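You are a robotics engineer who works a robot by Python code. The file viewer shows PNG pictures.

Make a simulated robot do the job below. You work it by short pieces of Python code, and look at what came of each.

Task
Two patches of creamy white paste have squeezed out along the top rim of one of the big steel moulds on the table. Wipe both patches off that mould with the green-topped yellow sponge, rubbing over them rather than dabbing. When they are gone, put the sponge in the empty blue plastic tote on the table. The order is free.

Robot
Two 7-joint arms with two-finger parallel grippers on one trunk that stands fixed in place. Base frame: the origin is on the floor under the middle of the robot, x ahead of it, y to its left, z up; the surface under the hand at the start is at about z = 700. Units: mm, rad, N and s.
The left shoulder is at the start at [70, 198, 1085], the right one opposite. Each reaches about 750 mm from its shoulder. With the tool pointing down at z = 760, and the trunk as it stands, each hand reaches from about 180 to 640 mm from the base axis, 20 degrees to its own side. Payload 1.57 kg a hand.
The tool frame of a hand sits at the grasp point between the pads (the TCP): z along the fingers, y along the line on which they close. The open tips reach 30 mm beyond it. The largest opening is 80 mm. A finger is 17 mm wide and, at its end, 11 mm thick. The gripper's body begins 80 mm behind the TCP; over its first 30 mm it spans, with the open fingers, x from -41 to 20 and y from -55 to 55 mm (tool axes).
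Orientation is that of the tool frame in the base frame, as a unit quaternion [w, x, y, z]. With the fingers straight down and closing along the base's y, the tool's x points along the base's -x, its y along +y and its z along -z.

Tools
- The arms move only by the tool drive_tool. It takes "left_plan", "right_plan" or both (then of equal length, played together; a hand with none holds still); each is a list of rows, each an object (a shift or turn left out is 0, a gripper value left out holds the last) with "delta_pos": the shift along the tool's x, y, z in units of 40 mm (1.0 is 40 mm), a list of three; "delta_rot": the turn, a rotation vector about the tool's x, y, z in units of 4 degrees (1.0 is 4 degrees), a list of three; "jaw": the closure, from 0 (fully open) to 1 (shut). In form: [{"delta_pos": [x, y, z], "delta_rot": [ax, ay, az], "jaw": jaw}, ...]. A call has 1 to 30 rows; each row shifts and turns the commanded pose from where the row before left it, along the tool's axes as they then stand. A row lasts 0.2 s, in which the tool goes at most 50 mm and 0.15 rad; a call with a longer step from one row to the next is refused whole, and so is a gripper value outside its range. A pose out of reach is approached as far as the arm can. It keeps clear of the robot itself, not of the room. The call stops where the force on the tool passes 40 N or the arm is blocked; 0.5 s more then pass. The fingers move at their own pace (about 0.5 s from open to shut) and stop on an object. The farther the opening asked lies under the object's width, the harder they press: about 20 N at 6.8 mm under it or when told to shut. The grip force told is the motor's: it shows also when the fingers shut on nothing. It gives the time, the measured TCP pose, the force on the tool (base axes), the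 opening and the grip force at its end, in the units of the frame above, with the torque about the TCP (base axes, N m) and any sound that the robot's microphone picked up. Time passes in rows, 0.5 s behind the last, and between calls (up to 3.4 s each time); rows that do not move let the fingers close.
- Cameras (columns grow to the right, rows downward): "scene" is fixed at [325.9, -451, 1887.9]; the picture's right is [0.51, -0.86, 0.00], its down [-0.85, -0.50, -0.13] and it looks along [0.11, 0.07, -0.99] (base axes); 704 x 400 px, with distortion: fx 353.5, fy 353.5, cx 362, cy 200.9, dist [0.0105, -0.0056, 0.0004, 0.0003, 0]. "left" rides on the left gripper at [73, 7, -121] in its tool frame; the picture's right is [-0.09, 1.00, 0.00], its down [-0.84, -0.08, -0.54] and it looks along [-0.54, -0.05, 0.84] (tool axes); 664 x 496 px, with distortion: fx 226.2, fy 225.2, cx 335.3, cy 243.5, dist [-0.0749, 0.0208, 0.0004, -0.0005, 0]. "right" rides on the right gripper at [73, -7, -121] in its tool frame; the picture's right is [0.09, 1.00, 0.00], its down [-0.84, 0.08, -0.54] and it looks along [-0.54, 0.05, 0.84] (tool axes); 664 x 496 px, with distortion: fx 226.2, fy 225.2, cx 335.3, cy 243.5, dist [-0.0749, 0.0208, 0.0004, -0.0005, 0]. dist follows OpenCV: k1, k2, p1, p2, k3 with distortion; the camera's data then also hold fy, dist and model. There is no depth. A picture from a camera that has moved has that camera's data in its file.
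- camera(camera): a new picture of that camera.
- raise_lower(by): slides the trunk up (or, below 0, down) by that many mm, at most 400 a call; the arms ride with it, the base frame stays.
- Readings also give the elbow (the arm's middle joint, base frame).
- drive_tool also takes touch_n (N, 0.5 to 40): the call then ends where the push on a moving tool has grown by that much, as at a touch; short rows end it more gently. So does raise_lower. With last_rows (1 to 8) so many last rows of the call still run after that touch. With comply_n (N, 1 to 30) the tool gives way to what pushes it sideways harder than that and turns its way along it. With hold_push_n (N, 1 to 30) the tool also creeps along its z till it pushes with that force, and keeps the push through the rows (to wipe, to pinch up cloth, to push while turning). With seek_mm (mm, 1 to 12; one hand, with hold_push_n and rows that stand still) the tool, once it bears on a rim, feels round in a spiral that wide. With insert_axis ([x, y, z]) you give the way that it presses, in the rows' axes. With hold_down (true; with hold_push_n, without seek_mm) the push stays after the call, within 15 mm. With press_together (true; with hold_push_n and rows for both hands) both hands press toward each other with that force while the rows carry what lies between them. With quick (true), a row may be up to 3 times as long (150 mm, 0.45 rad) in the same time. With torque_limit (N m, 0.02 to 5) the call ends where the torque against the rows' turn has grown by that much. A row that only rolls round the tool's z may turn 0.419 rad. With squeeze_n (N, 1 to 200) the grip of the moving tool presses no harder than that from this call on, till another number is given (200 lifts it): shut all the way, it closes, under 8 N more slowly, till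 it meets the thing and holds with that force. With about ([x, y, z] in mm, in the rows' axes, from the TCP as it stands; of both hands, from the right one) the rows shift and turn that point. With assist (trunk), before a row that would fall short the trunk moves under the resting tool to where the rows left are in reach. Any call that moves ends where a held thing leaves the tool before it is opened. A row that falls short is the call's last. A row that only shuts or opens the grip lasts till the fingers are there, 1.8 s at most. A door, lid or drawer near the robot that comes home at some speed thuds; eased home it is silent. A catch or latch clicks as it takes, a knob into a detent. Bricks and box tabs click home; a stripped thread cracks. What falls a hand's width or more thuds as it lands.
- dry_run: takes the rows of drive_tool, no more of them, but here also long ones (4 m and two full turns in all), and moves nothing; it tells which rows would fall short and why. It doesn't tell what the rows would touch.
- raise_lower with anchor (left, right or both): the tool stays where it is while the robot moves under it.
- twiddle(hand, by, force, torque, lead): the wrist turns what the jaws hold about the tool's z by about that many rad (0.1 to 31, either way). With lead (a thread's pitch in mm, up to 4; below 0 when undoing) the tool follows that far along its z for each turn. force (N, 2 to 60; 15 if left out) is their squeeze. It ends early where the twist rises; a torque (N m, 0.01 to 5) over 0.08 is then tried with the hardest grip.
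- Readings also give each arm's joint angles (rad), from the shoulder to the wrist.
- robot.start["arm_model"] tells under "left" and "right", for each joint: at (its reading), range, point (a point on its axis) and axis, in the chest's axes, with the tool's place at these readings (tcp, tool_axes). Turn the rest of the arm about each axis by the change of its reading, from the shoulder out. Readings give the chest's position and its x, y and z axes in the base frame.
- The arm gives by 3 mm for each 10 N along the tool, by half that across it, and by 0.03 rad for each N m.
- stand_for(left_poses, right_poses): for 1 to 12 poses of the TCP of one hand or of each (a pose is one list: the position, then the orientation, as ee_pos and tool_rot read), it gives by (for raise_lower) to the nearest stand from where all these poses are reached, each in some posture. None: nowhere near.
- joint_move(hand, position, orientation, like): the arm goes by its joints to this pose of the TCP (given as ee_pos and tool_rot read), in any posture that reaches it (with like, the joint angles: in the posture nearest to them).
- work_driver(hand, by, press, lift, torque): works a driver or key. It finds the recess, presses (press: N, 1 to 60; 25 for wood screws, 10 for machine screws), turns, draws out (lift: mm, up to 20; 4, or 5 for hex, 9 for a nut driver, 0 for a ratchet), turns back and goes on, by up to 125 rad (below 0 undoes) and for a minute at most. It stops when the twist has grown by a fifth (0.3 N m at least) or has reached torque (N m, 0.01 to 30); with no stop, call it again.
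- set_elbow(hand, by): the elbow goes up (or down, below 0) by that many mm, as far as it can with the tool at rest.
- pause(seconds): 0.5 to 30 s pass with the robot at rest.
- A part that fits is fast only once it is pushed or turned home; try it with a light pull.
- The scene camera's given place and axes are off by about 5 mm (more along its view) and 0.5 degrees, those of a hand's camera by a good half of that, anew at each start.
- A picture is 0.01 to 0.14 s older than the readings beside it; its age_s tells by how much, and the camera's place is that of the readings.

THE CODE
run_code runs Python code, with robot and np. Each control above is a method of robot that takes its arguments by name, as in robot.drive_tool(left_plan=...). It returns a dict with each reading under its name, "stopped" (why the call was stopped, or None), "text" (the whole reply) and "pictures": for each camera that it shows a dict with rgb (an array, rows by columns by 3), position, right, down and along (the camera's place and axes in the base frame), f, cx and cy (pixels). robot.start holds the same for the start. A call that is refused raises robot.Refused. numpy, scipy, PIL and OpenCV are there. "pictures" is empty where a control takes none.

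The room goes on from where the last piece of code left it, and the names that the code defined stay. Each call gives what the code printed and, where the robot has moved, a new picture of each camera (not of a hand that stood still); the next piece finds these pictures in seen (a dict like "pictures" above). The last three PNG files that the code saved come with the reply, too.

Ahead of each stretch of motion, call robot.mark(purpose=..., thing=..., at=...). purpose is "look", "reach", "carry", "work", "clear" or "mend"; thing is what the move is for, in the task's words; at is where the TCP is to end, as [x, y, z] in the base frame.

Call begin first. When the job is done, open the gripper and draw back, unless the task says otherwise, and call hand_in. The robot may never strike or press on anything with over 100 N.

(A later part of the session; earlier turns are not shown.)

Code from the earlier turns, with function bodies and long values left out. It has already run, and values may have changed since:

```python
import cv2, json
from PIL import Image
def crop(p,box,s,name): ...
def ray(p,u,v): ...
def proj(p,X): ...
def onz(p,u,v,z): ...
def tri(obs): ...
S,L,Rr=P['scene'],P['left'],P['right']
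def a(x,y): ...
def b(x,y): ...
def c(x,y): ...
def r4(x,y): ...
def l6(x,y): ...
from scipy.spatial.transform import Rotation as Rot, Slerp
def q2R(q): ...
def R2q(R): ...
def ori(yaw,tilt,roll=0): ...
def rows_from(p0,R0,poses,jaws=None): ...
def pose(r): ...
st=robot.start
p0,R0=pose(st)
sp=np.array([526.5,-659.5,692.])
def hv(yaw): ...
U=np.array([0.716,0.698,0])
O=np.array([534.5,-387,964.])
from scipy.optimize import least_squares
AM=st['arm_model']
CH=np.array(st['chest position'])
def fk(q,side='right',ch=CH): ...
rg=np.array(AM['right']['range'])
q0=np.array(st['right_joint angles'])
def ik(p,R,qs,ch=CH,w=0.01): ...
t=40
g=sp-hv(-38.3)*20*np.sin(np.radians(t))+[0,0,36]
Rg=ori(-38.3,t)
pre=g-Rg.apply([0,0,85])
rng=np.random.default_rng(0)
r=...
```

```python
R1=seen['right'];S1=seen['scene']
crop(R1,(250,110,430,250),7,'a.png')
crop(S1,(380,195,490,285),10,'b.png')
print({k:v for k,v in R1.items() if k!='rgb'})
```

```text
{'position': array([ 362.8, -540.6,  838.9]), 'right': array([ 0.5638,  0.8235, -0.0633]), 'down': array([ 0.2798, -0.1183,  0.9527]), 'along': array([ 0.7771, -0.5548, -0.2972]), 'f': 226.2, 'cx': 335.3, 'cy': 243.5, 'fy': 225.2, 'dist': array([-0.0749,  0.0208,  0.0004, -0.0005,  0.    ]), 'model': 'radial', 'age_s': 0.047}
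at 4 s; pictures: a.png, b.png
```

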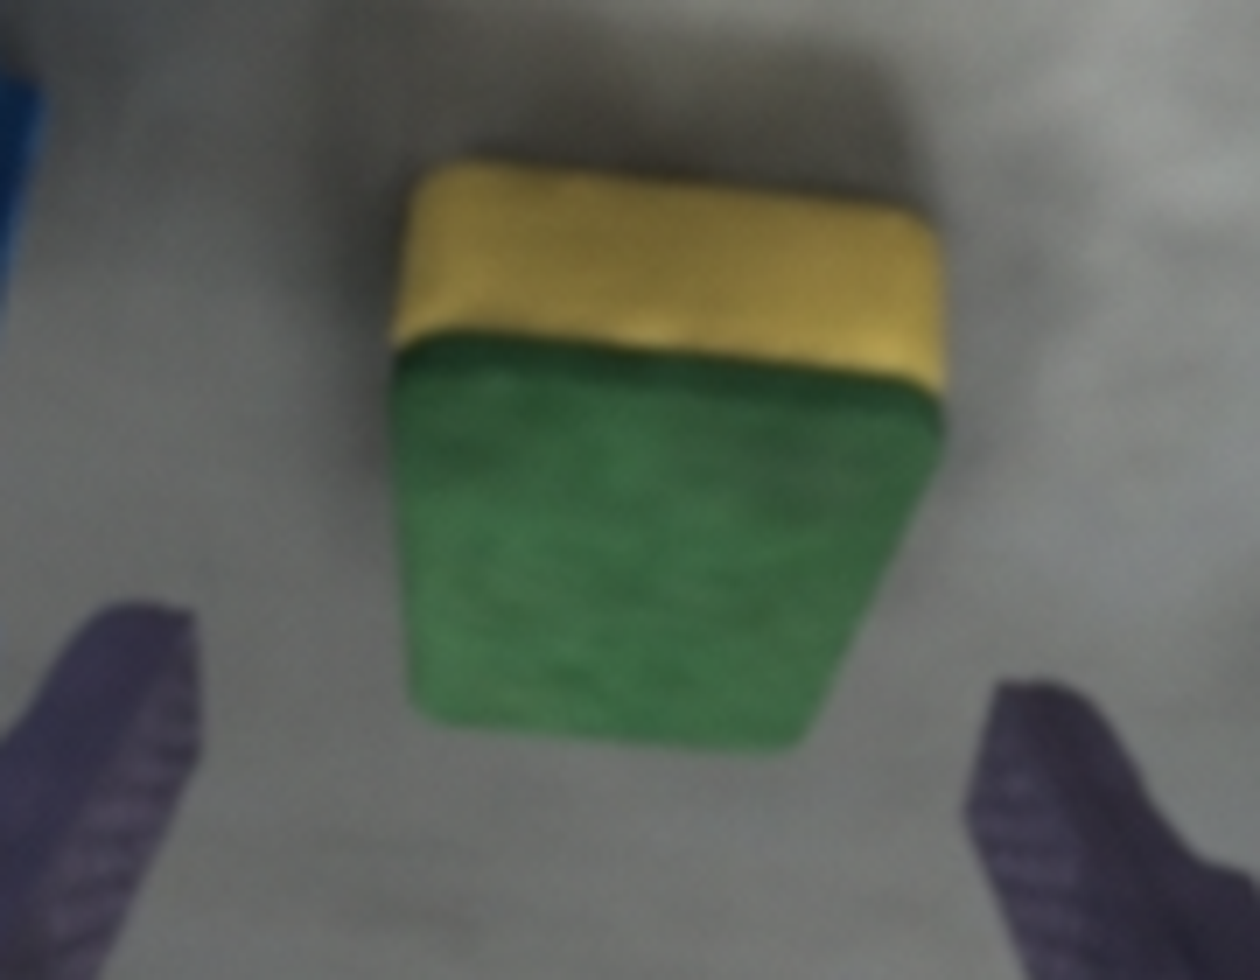

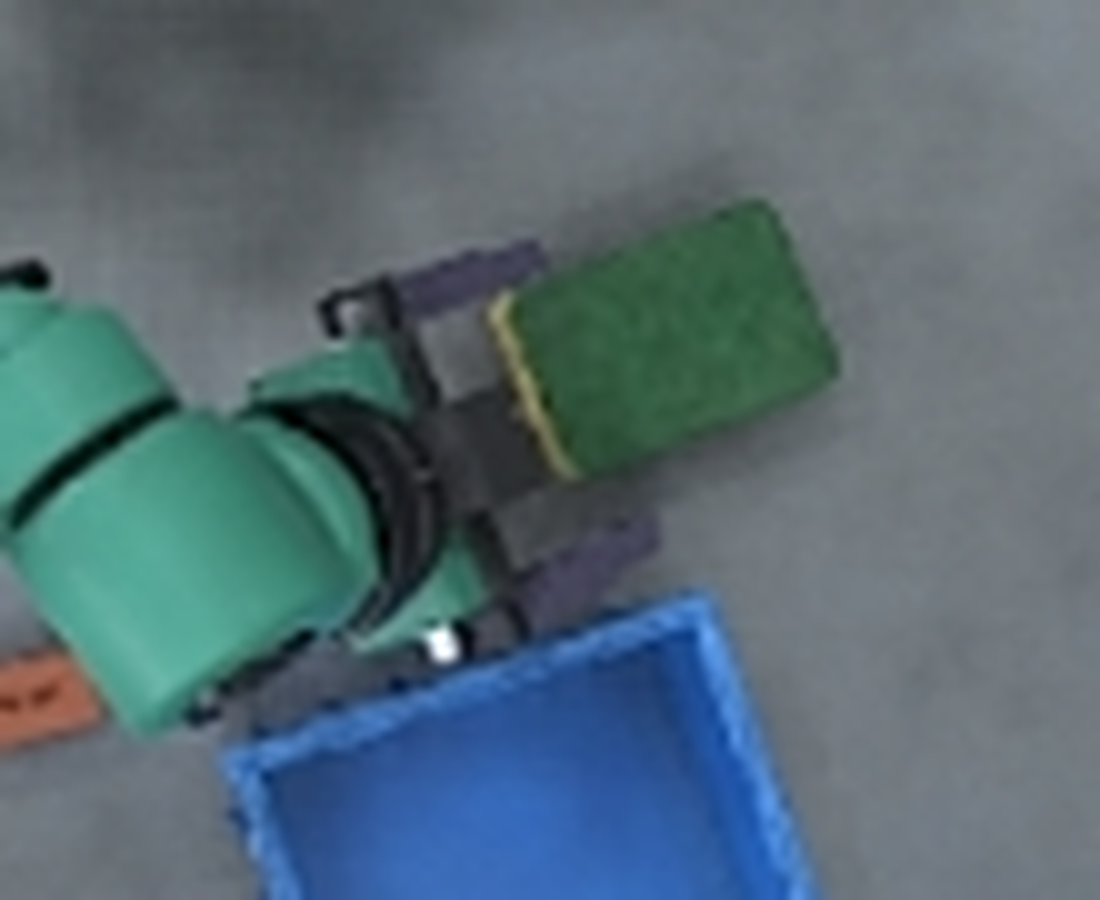

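```python
def pert(p,d):
    q=dict(p);M=np.stack([p['right'],p['down'],p['along']],1)
    q['position']=p['position']+M@d[:3];M2=M@Rot.from_rotvec(d[3:]).as_matrix()
    q['right'],q['down'],q['along']=M2.T;return q
def px(o,s,x,y): return np.array([o[0]+x/s-.5,o[1]+y/s-.5])
cams={'S':(S,0),'L':(L,1),'R0':(Rr,2),'R1':(R1,2)}
# sponge corner keys: (along sign, side sign(+ = left/mould side), top?)
obs=[('R1',(-1,-1,1),px((250,110),7,392,362)),('R1',(-1,1,1),px((250,110),7,952,418)),('R1',(1,-1,1),px((250,110),7,412,722)),('R1',(1,1,1),px((250,110),7,797,757)),
('R1',(-1,-1,0),px((250,110),7,416,152)),('R1',(-1,1,0),px((250,110),7,942,208)),
('S',(-1,1,1),px((380,195),10,500,293)),('S',(-1,-1,1),px((380,195),10,580,482)),('S',(1,1,1),px((380,195),10,768,192)),('S',(1,-1,1),px((380,195),10,846,375)),
('L',(-1,-1,1),px((0,40),6,688,820)),('L',(-1,1,1),px((0,40),6,850,895)),('L',(1,1,1),px((0,40),6,818,1062)),('L',(1,-1,1),px((0,40),6,662,990)),('L',(-1,-1,0),px((0,40),6,738,803)),('L',(-1,1,0),px((0,40),6,887,875)),
('R0',(-1,-1,1),px((130,30),4,487,604)),('R0',(1,-1,1),px((130,30),4,415,702))]
free={'mTR':[('S',a(368,892)),('L',c(345,440)),('R0',r4(882,925))],'mBR':[('S',a(350,998)),('L',c(662,186)),('R0',r4(858,713))],
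'mTL':[('S',a(247,425)),('L',c(897,742))],'mTB':[('S',a(968,738)),('L',c(185,818))],
'tFL':[('S',b(665,383)),('R0',r4(397,600)),('L',l6(482,830)),('R1',(0,246.5,212.5))],'tNR':[('S',b(523,925)),('R0',r4(185,50))],'tFR':[('S',b(823,820)),('R0',r4(50,313))],
'or':[('S',b(303,462)),('L',l6(712,418)),('R0',r4(624,388))]}
fk_=list(free);X0=np.array([tri([(cams[n][0],o[1],o[2]) for n,o in free[k]])[0] for k in fk_])
pc,Rc=pose(r)
tips=[('R1',[0,-40,30],px((250,110),7,197,680)),('R1',[0,40,30],px((250,110),7,982,745)),('S',[0,45,30],px((380,195),10,540,255)),('S',[0,-45,30],px((380,195),10,660,522))]
def corner(x,k): 
    return np.array([x[0],x[1],x[2]])+hv(x[3])*k[0]*x[4]/2+hv(x[3]+90)*k[1]*x[5]/2+[0,0,k[2]*x[6]]
def res(x):
    D=x[7:25].reshape(3,6);C={n:pert(p,D[i]) for n,(p,i) in cams.items()};o=[]
    for n,k,uv in obs: o+=list((proj(C[n],corner(x,k))[0]-uv)/0.7)
    X=x[25:].reshape(-1,3)
    for j,k in enumerate(fk_):
        for n,ob in free[k]: o+=list((proj(C[n],X[j])[0]-np.array(ob[1:]))/0.8)
    for n,t_,uv in tips: o+=list((proj(C[n],pc+Rc.apply(t_))[0]-uv)/(2.5 if n=='R1' else 0.8))
    o+=list(D[0]/[4,4,7,.007,.007,.007])+list(D[1]/[2,2,3,.005,.005,.005])+list(D[2]/[2,2,3,.005,.005,.005])
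    o+=[(X[1,2]-x[2])/1.5,(X[0,2]-X[2,2])/1,(X[0,2]-X[3,2])/1]
    return np.array(o)
s=least_squares(res,np.r_[526.5,-659.5,692,-38,93,63,29,np.zeros(18),X0.ravel()])
print(s.x[:7].round(1),s.cost);print(s.x[7:25].reshape(3,6).round(3));print(dict(zip(fk_,s.x[25:].reshape(-1,3).round(1).tolist())))
print(np.sqrt(np.diag(np.linalg.inv(s.jac.T@s.jac)))[:7].round(1));print(s.fun[:36].round(1))
DD=s.x[7:25].reshape(3,6);spx=s.x[:7]
```

```text
[ 525.3 -652.4  700.2  -38.5   95.3   64.2   30.1] 22.358136410296286
[[-7.600e-01 -6.620e-01  4.951e+00  3.000e-03 -1.000e-03  0.000e+00]
 [ 4.590e-01 -4.220e-01 -1.548e+00 -1.000e-03 -2.000e-03  2.000e-03]
 [ 6.210e-01  2.878e+00 -7.430e-01 -1.000e-03  6.000e-03  1.000e-03]]
{'mTR': [535.6, -384.5, 967.0], 'mBR': [536.6, -386.1, 700.3], 'mTL': [696.0, -227.3, 967.1], 'mTB': [728.2, -578.1, 966.3], 'tFL': [454.7, -692.0, 770.6], 'tNR': [183.2, -756.6, 774.4], 'tFR': [302.9, -861.0, 776.5], 'or': [325.3, -555.5, 716.1]}
[1.4 1.4 1.7 0.3 1.2 0.7 0.7]
[-1.1 -0.1  0.3  0.1  0.6 -0.3 -0.7 -0.7 -0.4 -0.   1.5  0.4  0.5  0.3
 -0.  -0.3  0.7 -0.3  0.7 -0.1 -0.2  0.1 -2.3  0.4 -1.3 -0.8  1.8  0.4
  1.  -0.4  0.  -0.1  0.4  1.   0.4 -0.4]
at 4 s; pictures: none, as the robot has not moved
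```

```python
def ease(n): 
    s=np.arange(1,n+1)/n; return s*s*(3-2*s)
def line(pa,Ra,pb,Rb,n):
    sl=Slerp([0,1],Rot.concatenate([Ra,Rb]))
    return [(pa+(pb-pa)*s,sl(s)) for s in ease(n)]
Rg=ori(-38.5,40)
g=np.array([525.3,-652.4,737.0])-hv(-38.5)*12
pc,Rc=pose(r)
mid=g-Rg.apply([0,0,45])
poses=[(pc+(mid-pc)*0.4,Rg),(mid,Rg),(g-Rg.apply([0,0,22]),Rg),(g-Rg.apply([0,0,7]),Rg),(g,Rg),(g,Rg),(g,Rg)]
rows=rows_from(pc,Rc,poses,[0,0,0,0,0,0,1])
d=robot.dry_run(right_plan=rows);print(d['text'])
if 'every row' in d['text']:
    robot.mark(purpose='reach',thing='green-topped yellow sponge',at=[float(x) for x in g])
    r=robot.drive_tool(right_plan=rows);print(r['text']);print(g,R2q(Rg))
```

```text
every row is in reach
time: 7.6
left_ee_pos: [440.0, -66.6, 1170.3]
left_tool_rot: [0.0, -0.001, 1.0, 0.0]
left_ft_force: [-0.5, 0.5, 1.0]
left_mean force: [0.18, 0.02, -0.04]
left_ft_torque: [-0.03, -0.03, 0.0]
left_finger_gap: 79.8
left_grasp_force: 0.1
left_joint angles: [2.299, -0.22, -1.525, 0.691, 2.155, -2.012, 1.066]
left_elbow: [246.2, 116.2, 1245.0]
right_ee_pos: [514.5, -643.5, 739.3]
right_tool_rot: [0.325, 0.311, 0.887, -0.11]
right_ft_force: [-0.2, 0.0, 4.9]
right_mean force: [0.03, -0.33, 2.6]
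right_ft_torque: [-0.02, -0.06, 0.02]
right_finger_gap: 22.6
right_grasp_force: 19.3
right_joint angles: [0.555, 0.688, 0.075, 0.782, 0.389, -0.81, 0.216]
right_elbow: [196.6, -357.7, 937.1]
right joints allow a turn about the tool's z of: [3.316, -3.665]
trunk travel left (down, up): [-658.0, 282.0]
chest position: [2.9, -2.2, 1084.3]
chest axes: [[1.0, 0.0, -0.0018], [0.0, 1.0, 0.0011], [0.0018, -0.0011, 1.0]]
[ 515.90870212 -644.92982436  737.        ] [0.3228974620669302, 0.3098078664955859, 0.8871534858280964, -0.11276084174591072]
at 8 s; pictures: scene, right
```

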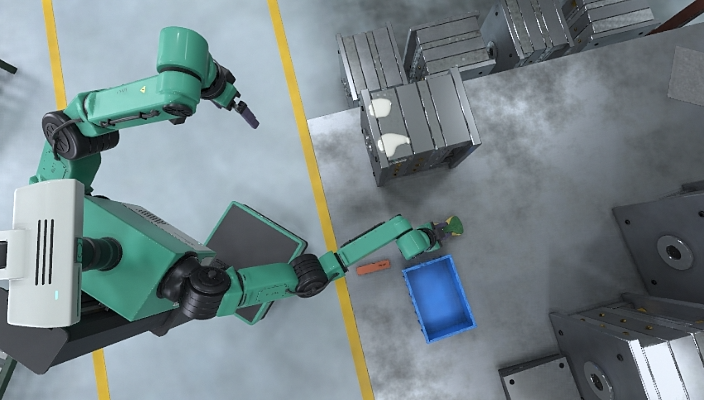

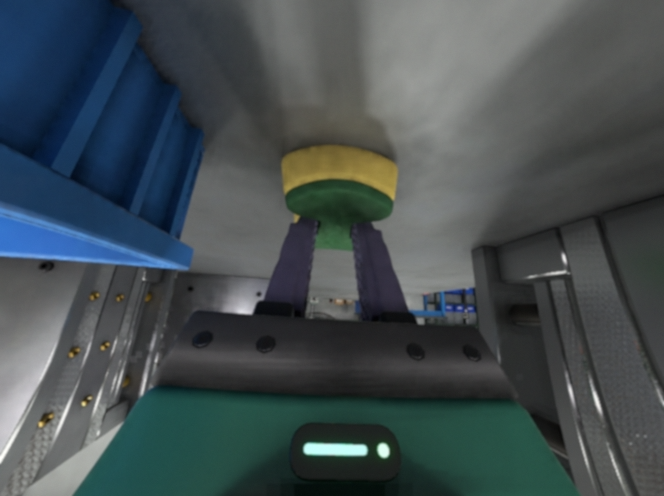

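```python
R2=seen['right'];S2=seen['scene']
crop(R2,(250,120,430,280),7,'a.png')
crop(S2,(400,195,490,265),12,'b.png')
```

```text
at 8 s; pictures: a.png, b.png
```

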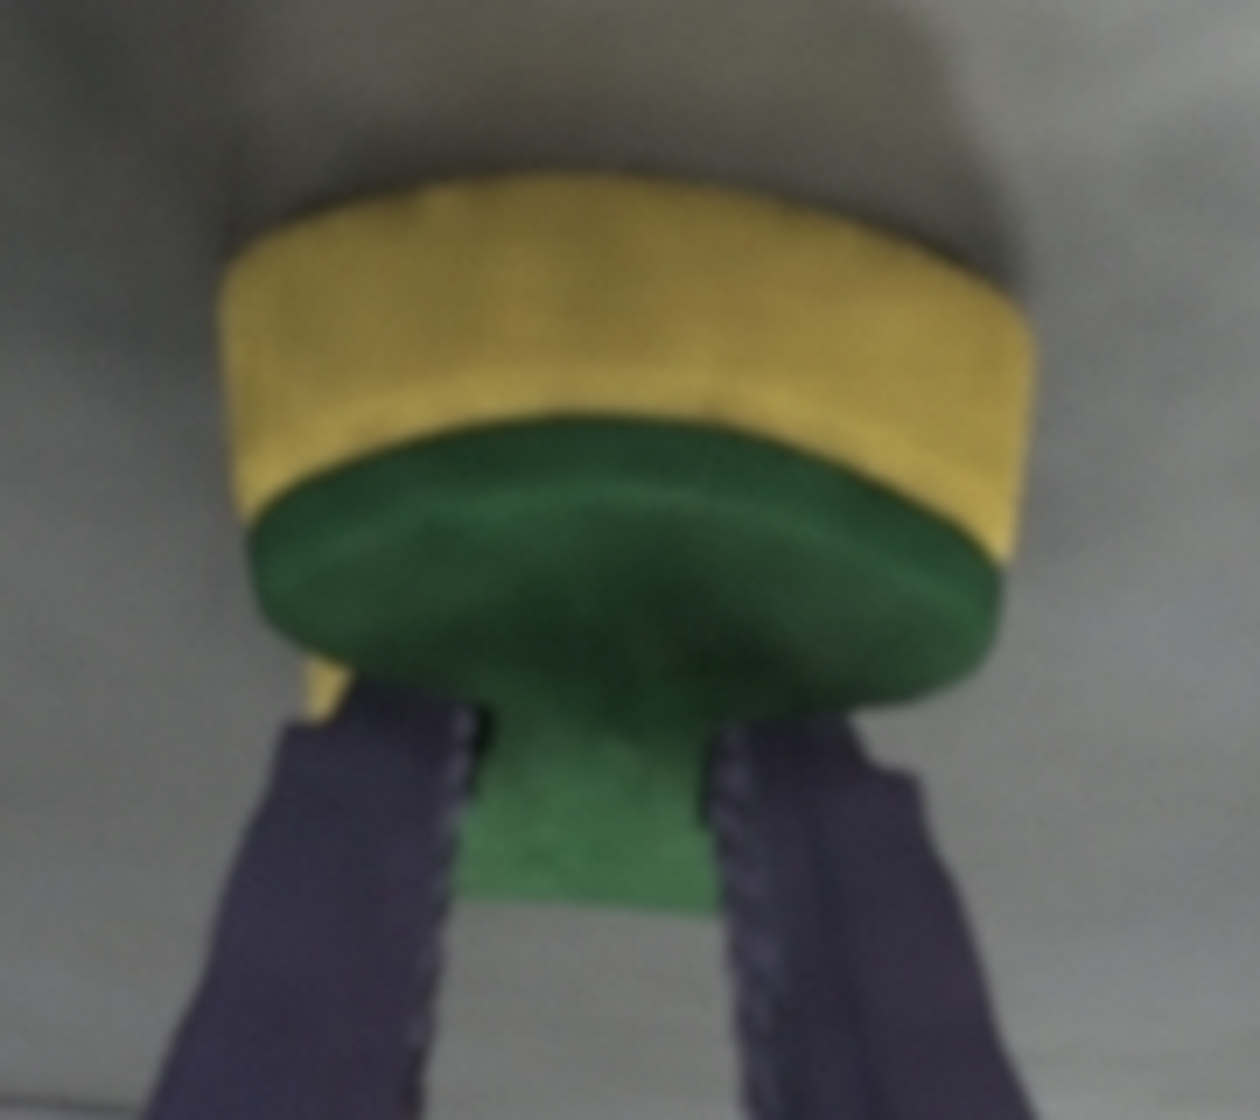

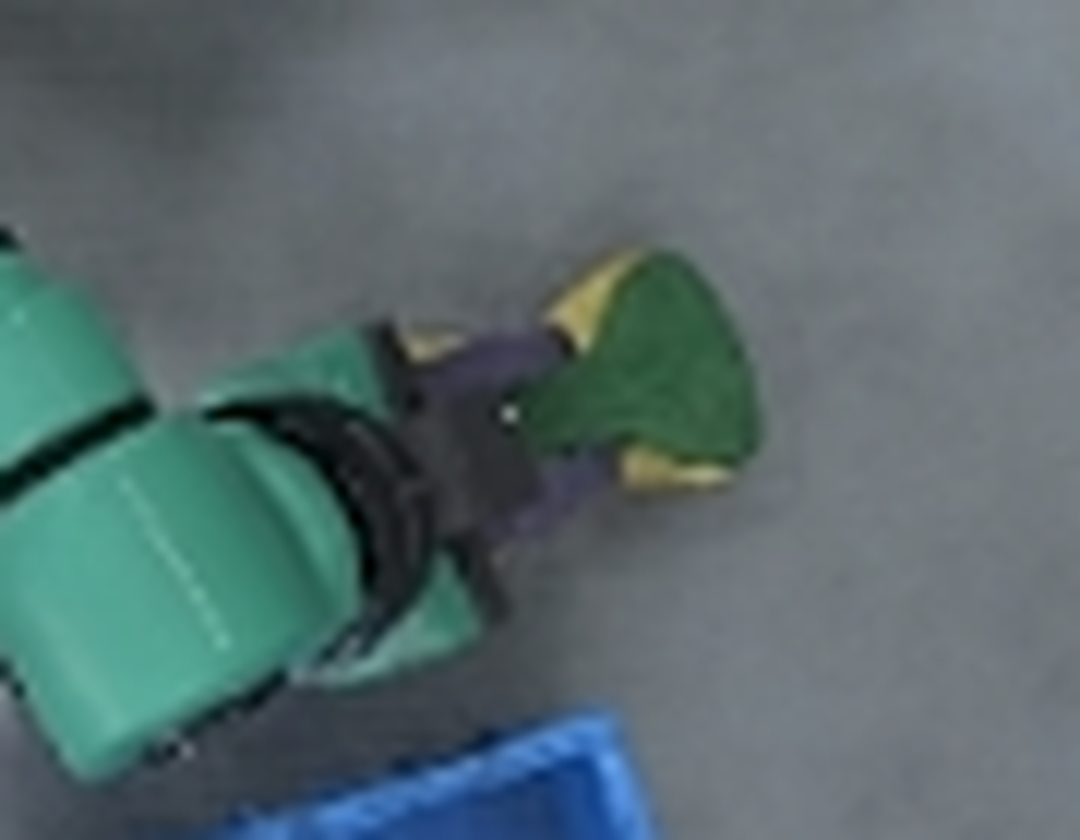

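```python
O=np.array([535.6,-384.5,967.]);U=np.array([0.712,0.702,0]);V=np.array([0.702,-0.712,0])
def uvz(p): 
    d=np.array(p)-O;return np.array([d@U,d@V,d[2]])
def tcp_at(u,v,h,yaw): return O+U*u+V*v-hv(yaw)*12+[0,0,h]
def bez(Ps,n,Ra,Rb,prof=None):
    Ps=np.array(Ps,float);ts=np.linspace(0,1,400)
    from scipy.special import comb
    k=len(Ps)-1
    C=sum(comb(k,i)*((1-ts)**(k-i)*ts**i)[:,None]*Ps[i] for i in range(k+1))
    sl=np.r_[0,np.cumsum(np.linalg.norm(np.diff(C,axis=0),axis=1))]
    w=np.minimum(1,np.minimum((np.arange(n)+0.7)/3,(n-np.arange(n)-0.3)/3)) if prof is None else np.array(prof,float)
    f=np.cumsum(w)/w.sum();S_=Slerp([0,1],Rot.concatenate([Ra,Rb]))
    return [(np.array([np.interp(x*sl[-1],sl,C[:,j]) for j in range(3)]),S_(min(1,x))) for x in f]
YW=-35;Rw=ori(YW,40)
hov=tcp_at(45,50,68,YW)
poses=bez([g,g+[-25,20,220],[505,-560,1130],hov],14,Rg,Rw)
pp=g
for p,R in poses: print(p.round(0),uvz(p).round(0),round(np.linalg.norm(p-pp)));pp=p
rows=rows_from(g,Rg,poses)
d=robot.dry_run(right_plan=rows);print(d['text'])
```

```text
[ 515. -644.  747.] [-197.  170. -220.] 10
[ 512. -641.  773.] [-197.  166. -194.] 25
[ 509. -636.  812.] [-196.  160. -155.] 40
[ 506. -628.  857.] [-192.  153. -110.] 45
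[ 505. -618.  900.] [-186.  144.  -67.] 45
[ 506. -604.  943.] [-175.  135.  -24.] 45
[ 509. -585.  984.] [-160.  124.   17.] 45
[ 516. -560. 1020.] [-137.  111.   53.] 45
[ 527. -527. 1048.] [-106.   96.   81.] 45
[ 544. -488. 1061.] [-67.  79.  94.] 45
[ 562. -447. 1059.] [-25.  63.  92.] 45
[ 578. -411. 1049.] [12. 49. 82.] 40
[ 589. -390. 1039.] [34. 41. 72.] 25
[ 593. -382. 1035.] [43. 38. 68.] 10
every row is in reach
at 8 s; pictures: scene
```

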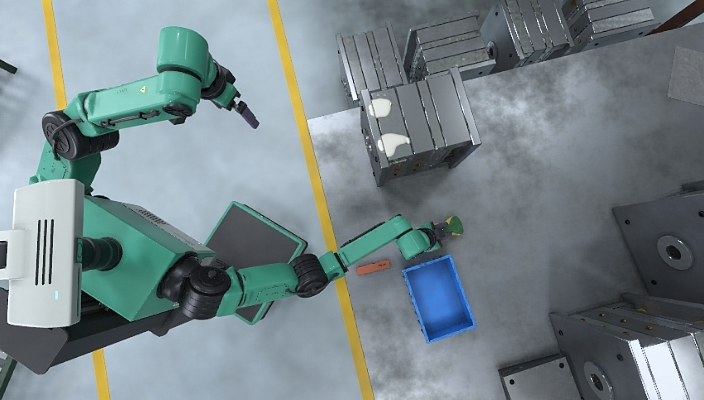

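```python
robot.mark(purpose='carry',thing='green-topped yellow sponge',at=[float(x) for x in hov])
r=robot.drive_tool(right_plan=rows);print(r['text']);print(hov,R2q(Rw))
```

```text
time: 10.8
left_ee_pos: [440.6, -67.1, 1170.1]
left_tool_rot: [0.0, -0.001, 1.0, 0.001]
left_ft_force: [-1.1, -0.3, 0.9]
left_ft_torque: [0.0, -0.02, 0.02]
left_finger_gap: 79.8
left_grasp_force: 0.0
left_joint angles: [2.3, -0.22, -1.524, 0.695, 2.157, -2.012, 1.07]
left_elbow: [246.4, 117.2, 1243.1]
right_ee_pos: [591.8, -383.5, 1036.5]
right_tool_rot: [0.325, 0.281, 0.897, -0.101]
right_ft_force: [0.0, 1.0, 0.3]
right_ft_torque: [-0.01, 0.0, -0.02]
right_finger_gap: 21.6
right_grasp_force: 17.4
right_joint angles: [1.014, 0.517, -0.333, 1.534, 0.23, -1.857, 0.674]
right_elbow: [269.4, -315.6, 989.5]
right joints allow a turn about the tool's z of: [2.967, -4.189]
trunk travel left (down, up): [-658.0, 282.0]
chest position: [3.5, -0.5, 1084.9]
chest axes: [[1.0, 0.0, -0.003], [0.0, 1.0, 0.0012], [0.003, -0.0012, 1.0]]
[ 592.91017547 -381.62708276 1035.        ] [0.3261904081870283, 0.28257102082169233, 0.8962007809365465, -0.10284744064531127]
at 11 s; pictures: scene, right
```

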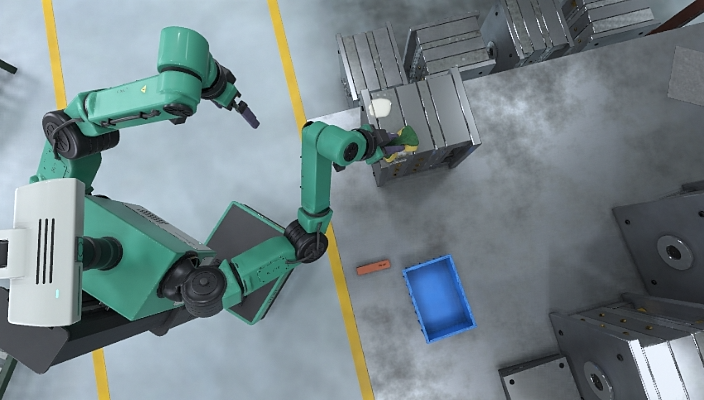

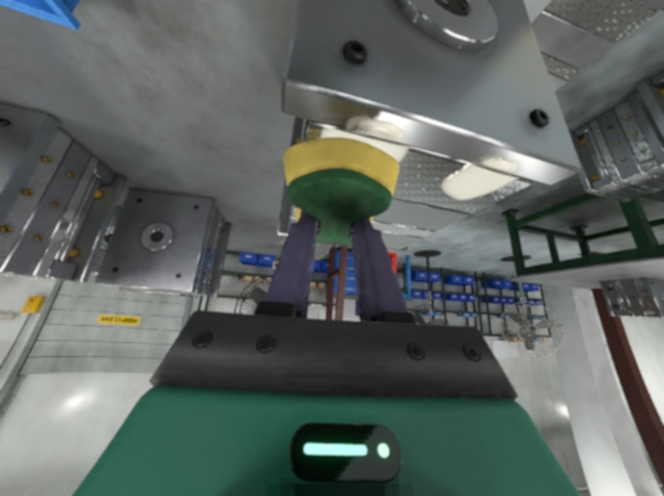

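```python
R3=seen['right'];S3=seen['scene']
crop(R3,(265,60,595,260),4,'a.png')
R3c=pert(R3,DD[2]);Sc=pert(S,DD[0]);Lc=pert(L,DD[1])
print(proj(R3c,[O,O+U*224.6,O+V*274]))
# top-down rectified maps of the mould top
def topmap(p,z=967,ur=(-20,245),vr=(-20,130),k=4):
    us=np.arange(ur[0],ur[1],1/k);vs=np.arange(vr[0],vr[1],1/k)
    uu,vv=np.meshgrid(us,vs)
    X=O+uu[...,None]*U+vv[...,None]*V;X[...,2]=z
    m=proj(p,X.reshape(-1,3)).reshape(uu.shape+(2,)).astype(np.float32)
    im=cv2.remap(p['rgb'],m[...,0],m[...,1],cv2.INTER_CUBIC)
    for u in range(0,ur[1],50): 
        cv2.line(im,((u-ur[0])*k,0),((u-ur[0])*k,12),(255,0,0),2);cv2.putText(im,str(u),((u-ur[0])*k+3,24),0,.5,(255,0,0))
    for v in range(0,vr[1],25): 
        cv2.line(im,(0,(v-vr[0])*k),(12,(v-vr[0])*k),(255,0,0),2);cv2.putText(im,str(v),(14,(v-vr[0])*k+4),0,.5,(255,0,0))
    return im
Image.fromarray(np.vstack([topmap(Sc),topmap(R3c)])).save('b.png')
Image.fromarray(topmap(Lc)).save('c.png')
```

```text
[[287.01896563  80.97683563]
 [572.17943152 169.22479771]
 [276.8007085  235.37926786]]
at 11 s; pictures: a.png, b.png, c.png
```

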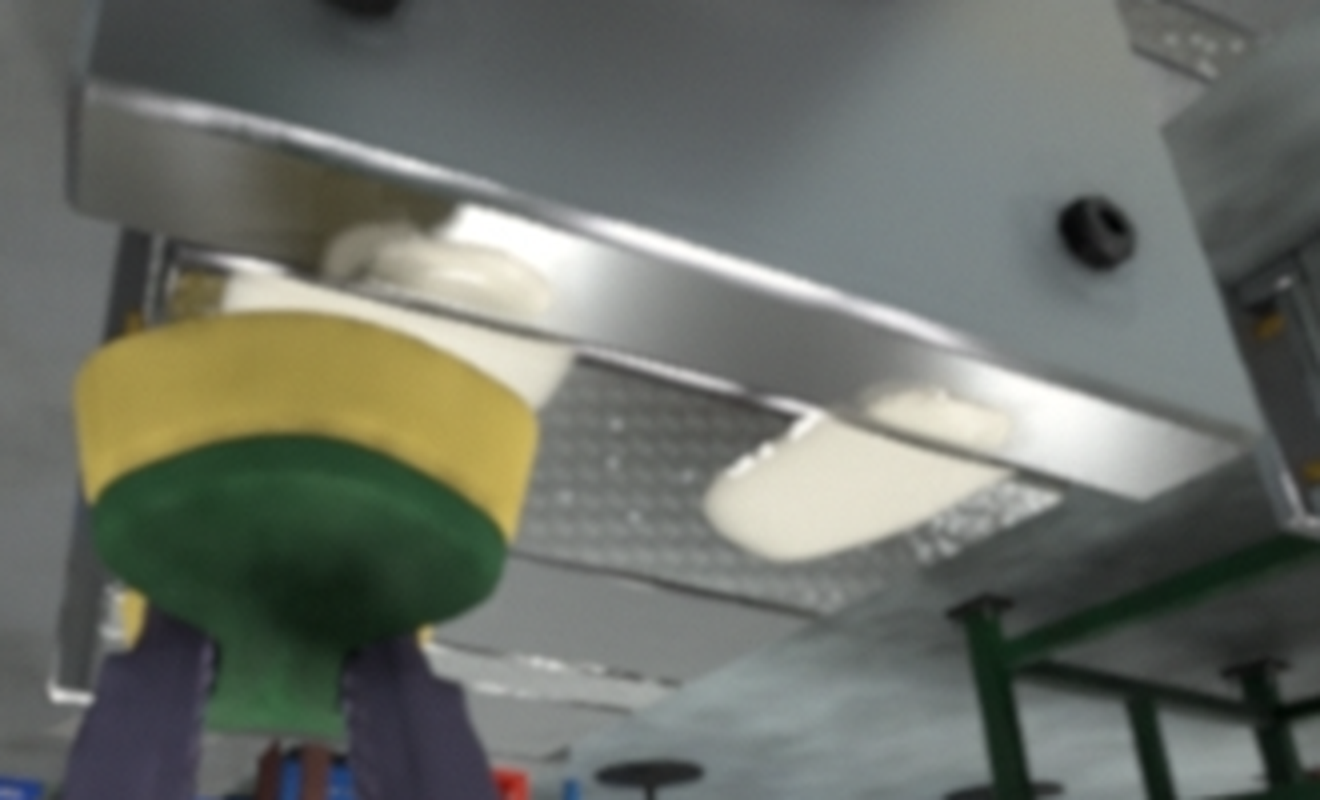

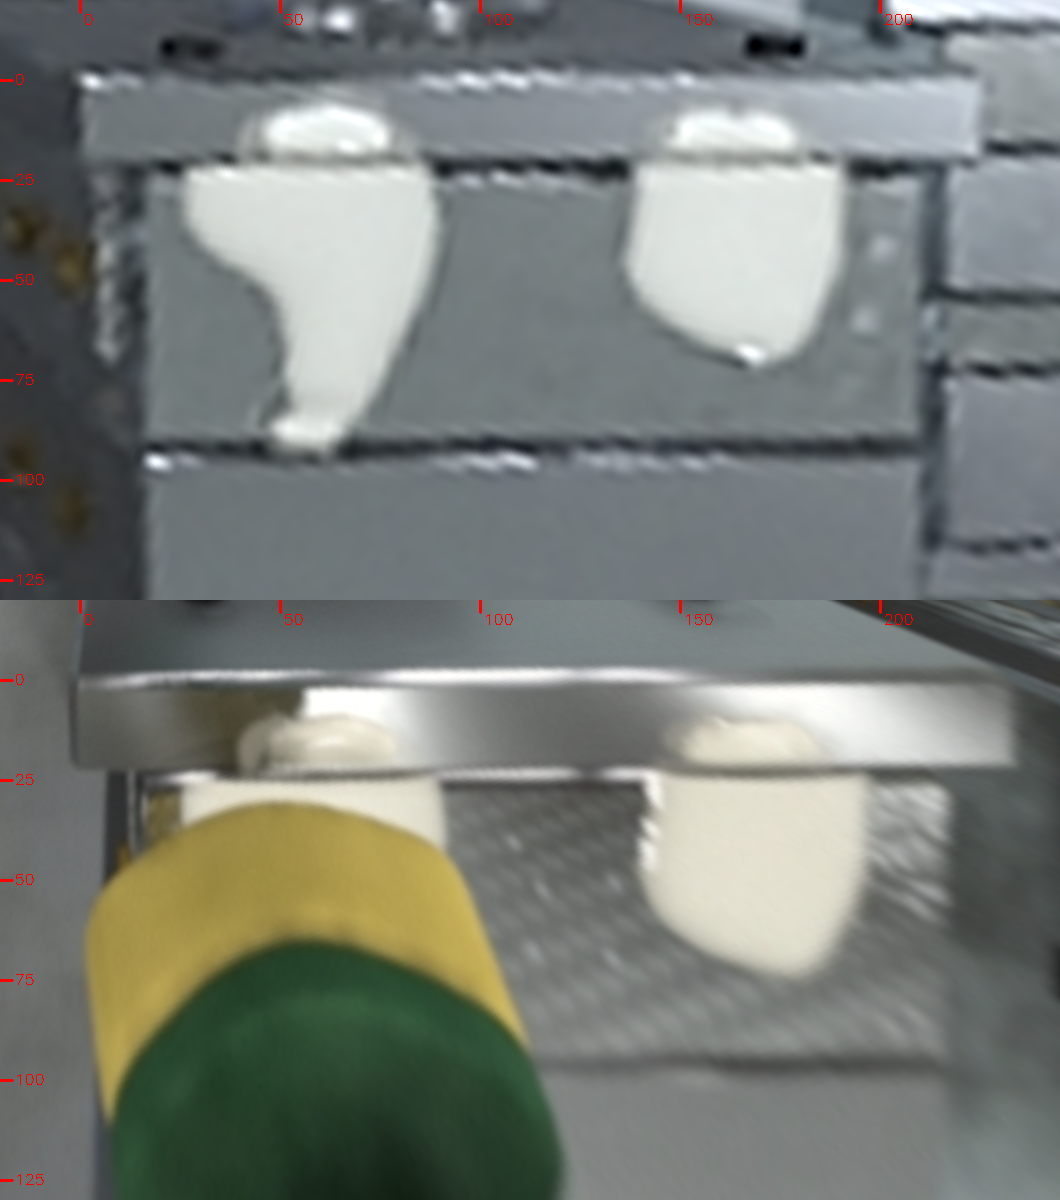

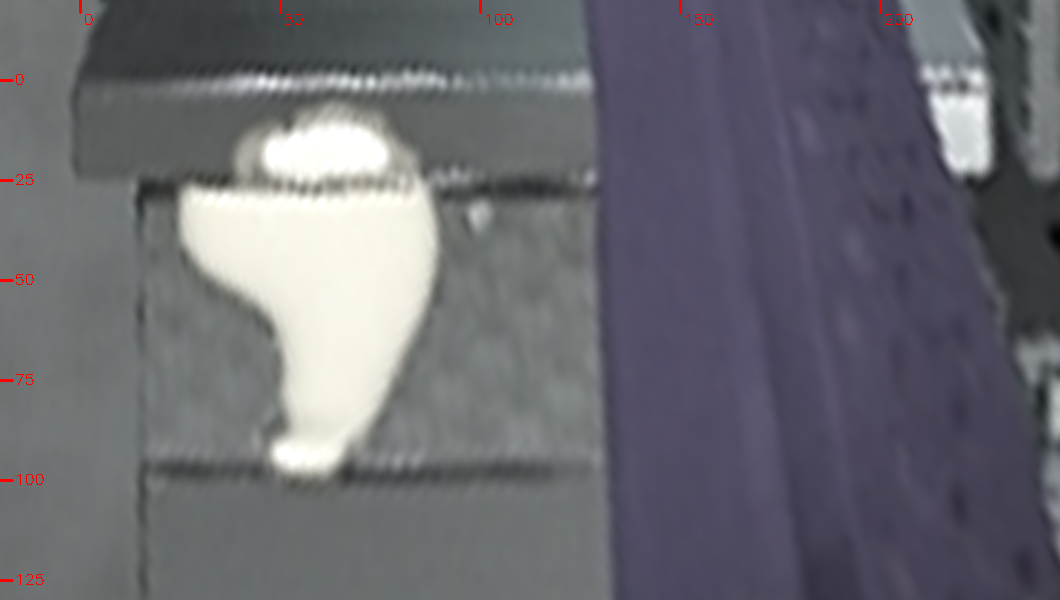

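```python
pc,Rc=pose(r)
tgt=tcp_at(45,50,33,YW)
poses=[(hov+(tgt-hov)*s,Rw) for s in np.arange(1,8)/7]
robot.mark(purpose='work',thing='first patch of paste on the mould',at=[float(x) for x in tgt])
r=robot.drive_tool(right_plan=rows_from(hov,Rw,poses),touch_n=6)
def show(r):
    p,R=pose(r)
    print(r['stopped'],'t',r['time'],p,'uvz',uvz(p+hv(YW)*12).round(1),'rot err',np.degrees((R*Rw.inv()).as_rotvec()).round(1),'F',r['right_ft_force'],r.get('right_mean force'),'T',r['right_ft_torque'],'gap',r['right_finger_gap'],r['right_grasp_force'],r['right_joint angles'])
show(r);print(r['text'][:300])
```

```text
stopped in row 7 (right hand): the force on the tool changed by as much as was asked; the commanded pose now lies on the row's line, as far along as the tool got t 12.9 [ 590.8 -381.1 1009.9] uvz [43.9 48.1 42.9] rot err [ 0.  -0.5  0.1] F [1.0, -0.3, 2.5] None T [-0.02, -0.04, 0.0] gap 22.3 18.3 [0.923, 0.522, -0.314, 1.576, 0.211, -1.81, 0.695]
time: 12.9
left_ee_pos: [440.0, -66.8, 1170.1]
left_tool_rot: [0.0, -0.001, 1.0, 0.0]
left_ft_force: [-0.3, -0.3, 0.5]
left_ft_torque: [0.0, 0.01, 0.02]
left_finger_gap: 79.8
left_grasp_force: 0.1
left_joint angles: [2.299, -0.222, -1.524, 0.691, 2.155, -2.012, 1.068]
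left_elbow: [245.6, 116.6, 1244
at 13 s; pictures: scene, right
```

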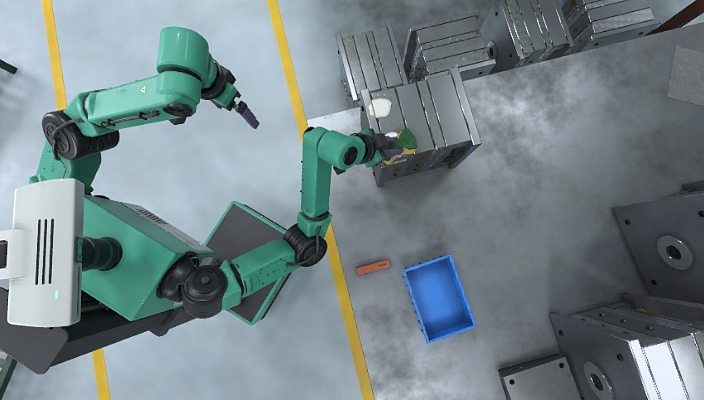

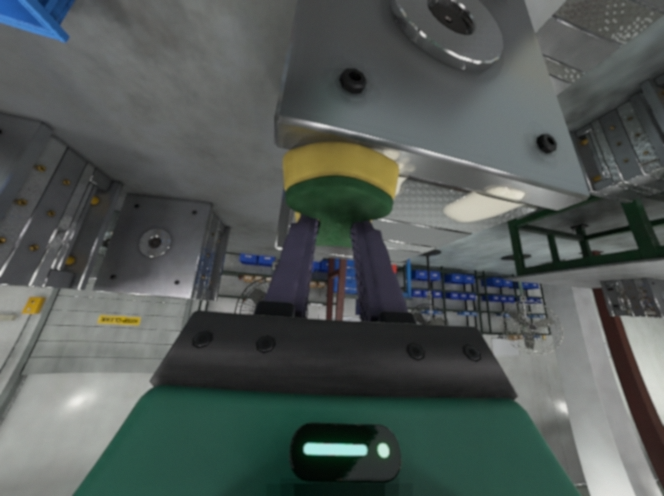

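```python
def rub(r,way,n_per=3,push=7):
    p,R=pose(r);cur=uvz(p+hv(YW)*12)[:2];poses=[]
    for w in way:
        w=np.array(w,float);n=int(w[2]) if len(w)>2 else n_per;w=w[:2]
        for k in range(1,n+1):
            s=0.5*(k/n)+0.5*(0.5-0.5*np.cos(np.pi*k/n))
            q=cur+(w-cur)*s;poses.append((tcp_at(q[0],q[1],p[2]-O[2],YW),Rw))
        cur=w
    rows=rows_from(p,Rw,poses)
    d=robot.dry_run(right_plan=rows)
    if 'every row' not in d['text']: print(d['text']);return r
    return robot.drive_tool(right_plan=rows,hold_push_n=push,insert_axis=Rw.inv().apply([0,0,-1]).tolist())
way=[(92,42),(30,34),(92,26),(30,28),(92,44),(32,54),(88,66),(36,78),(85,76),(36,60)]
robot.mark(purpose='work',thing='first patch of paste on the mould',at=[float(x) for x in tcp_at(36,60,39,YW)])
r=rub(r,way);show(r);print(r['text'])
```

```text
None t 20.2 [ 595.4 -394.7 1007.4] uvz [37.6 61.  40.4] rot err [ 0.2 -0.5  0.3] F [2.2, 1.3, 7.1] None T [0.05, -0.11, 0.02] gap 22.0 18.5 [0.923, 0.508, -0.276, 1.529, 0.19, -1.777, 0.648]
time: 20.2
left_ee_pos: [441.7, -65.3, 1169.3]
left_tool_rot: [0.0, -0.001, 1.0, 0.0]
left_ft_force: [0.4, 0.7, -0.4]
left_ft_torque: [-0.01, -0.01, 0.0]
left_finger_gap: 79.8
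left_grasp_force: 0.1
left_joint angles: [2.299, -0.225, -1.522, 0.688, 2.152, -2.014, 1.066]
left_elbow: [245.6, 116.6, 1244.6]
right_ee_pos: [595.4, -394.7, 1007.4]
right_tool_rot: [0.33, 0.281, 0.896, -0.099]
right_ft_force: [2.2, 1.3, 7.1]
right_ft_torque: [0.05, -0.11, 0.02]
right_finger_gap: 22.0
right_grasp_force: 18.5
right_joint angles: [0.923, 0.508, -0.276, 1.529, 0.19, -1.777, 0.648]
right_elbow: [265.7, -314.2, 971.4]
right joints allow a turn about the tool's z of: [2.967, -4.189]
trunk travel left (down, up): [-658.0, 282.0]
chest position: [2.5, -0.4, 1084.9]
chest axes: [[1.0, 0.0003, -0.0023], [-0.0003, 1.0, 0.0001], [0.0023, -0.0001, 1.0]]
at 20 s; pictures: scene, right
```

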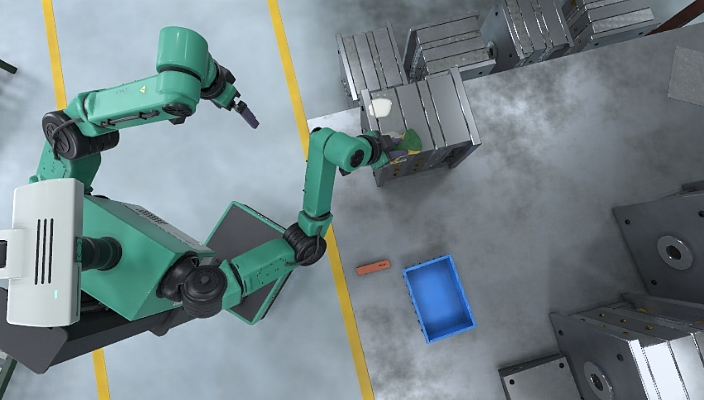

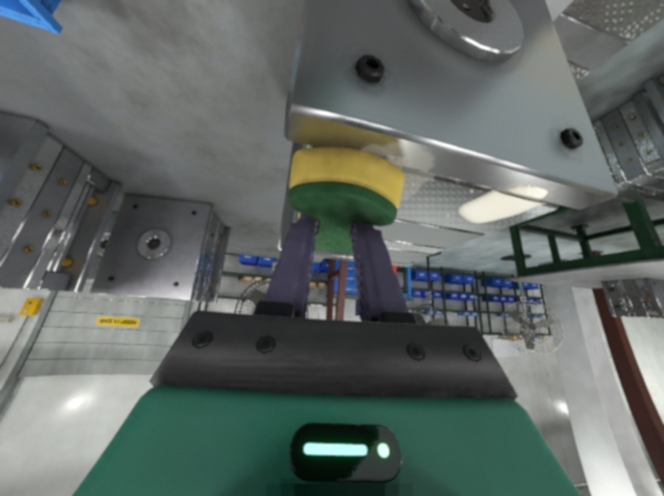

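```python
R4=seen['right'];S4=seen['scene']
crop(R4,(270,90,600,270),4,'a.png')
Image.fromarray(np.vstack([topmap(pert(S4,DD[0])),topmap(pert(R4,DD[2]),z=970)])).save('b.png')
```

```text
at 20 s; pictures: a.png, b.png
```

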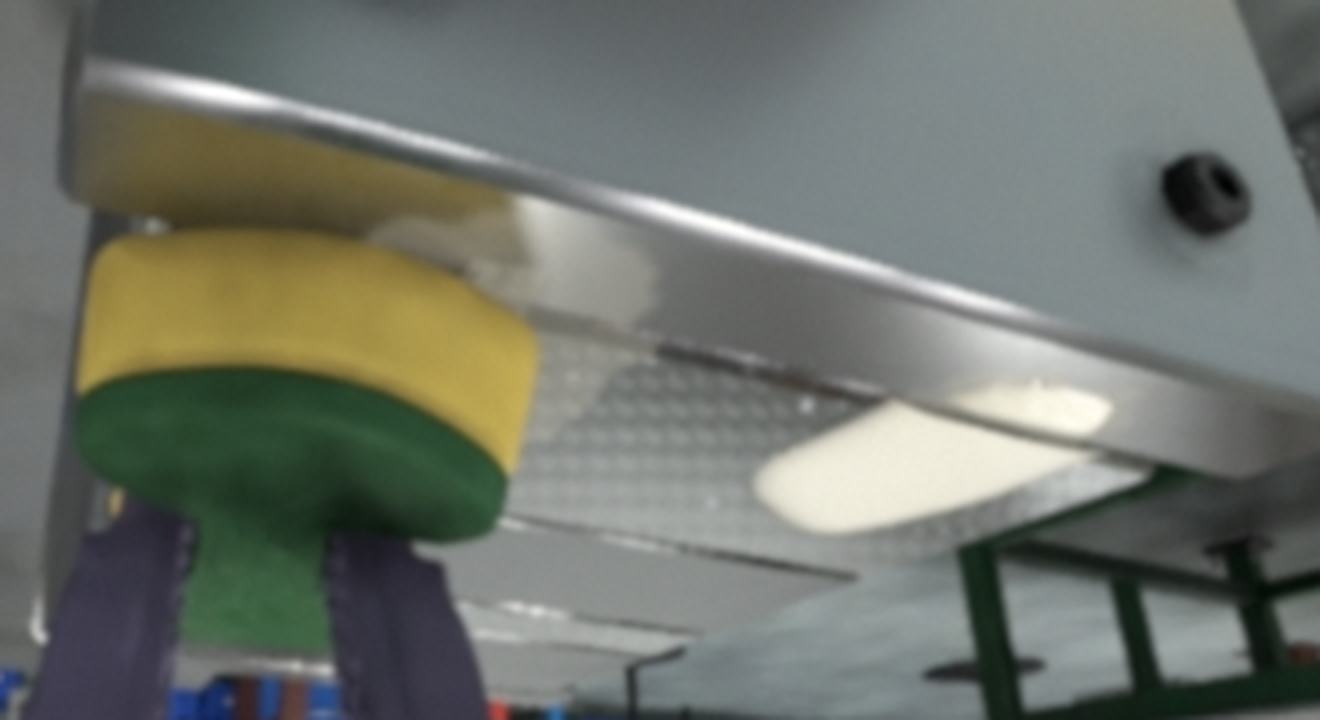

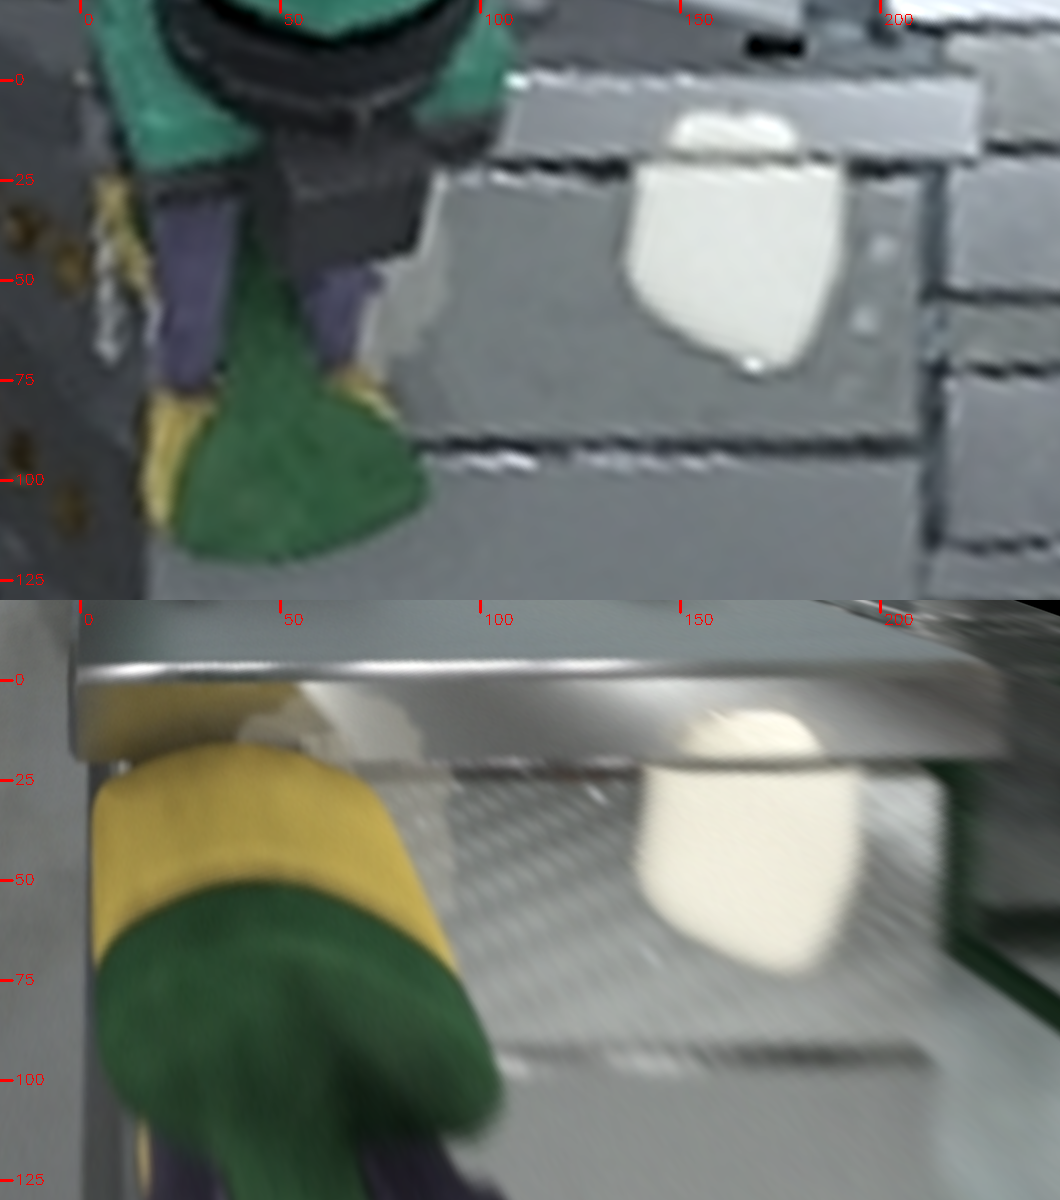

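```python
way=[(95,70),(32,62),(98,50),(28,40),(98,30),(28,24),(98,24),(28,34),(185,42,6)]
robot.mark(purpose='work',thing='first patch of paste on the mould',at=[float(x) for x in tcp_at(185,42,38,YW)])
r=rub(r,way,push=10);show(r)
```

```text
None t 26.6 [ 685.4 -279.3 1006.3] uvz [182.7  42.1  39.3] rot err [-0.2 -0.1 -0.2] F [-2.3, -3.0, 8.6] None T [-0.18, 0.01, -0.04] gap 22.5 19.7 [1.264, 0.164, -0.543, 0.918, 0.082, -1.583, 0.822]
at 27 s; pictures: scene, right
```

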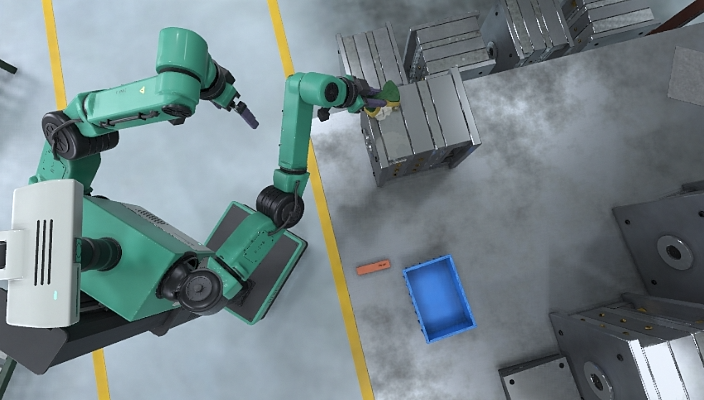

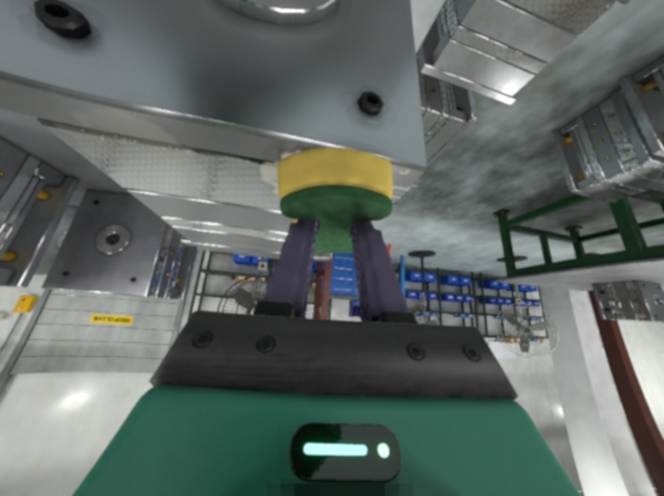

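```python
R5=seen['right'];S5=seen['scene']
crop(R5,(0,60,330,260),4,'a.png')
def avg(cam,n=8):
    ps=[robot.camera(camera=cam)['pictures'][cam] for _ in range(n)]
    p=dict(ps[-1]);p['rgb']=np.mean([x['rgb'].astype(float) for x in ps],0).round().astype(np.uint8);return p
Image.fromarray(np.vstack([topmap(pert(S5,DD[0])),topmap(pert(R5,DD[2]),z=969)])).save('b.png')
crop(S5,(345,60,495,195),8,'c.png')
```

```text
at 27 s; pictures: a.png, b.png, c.png
```

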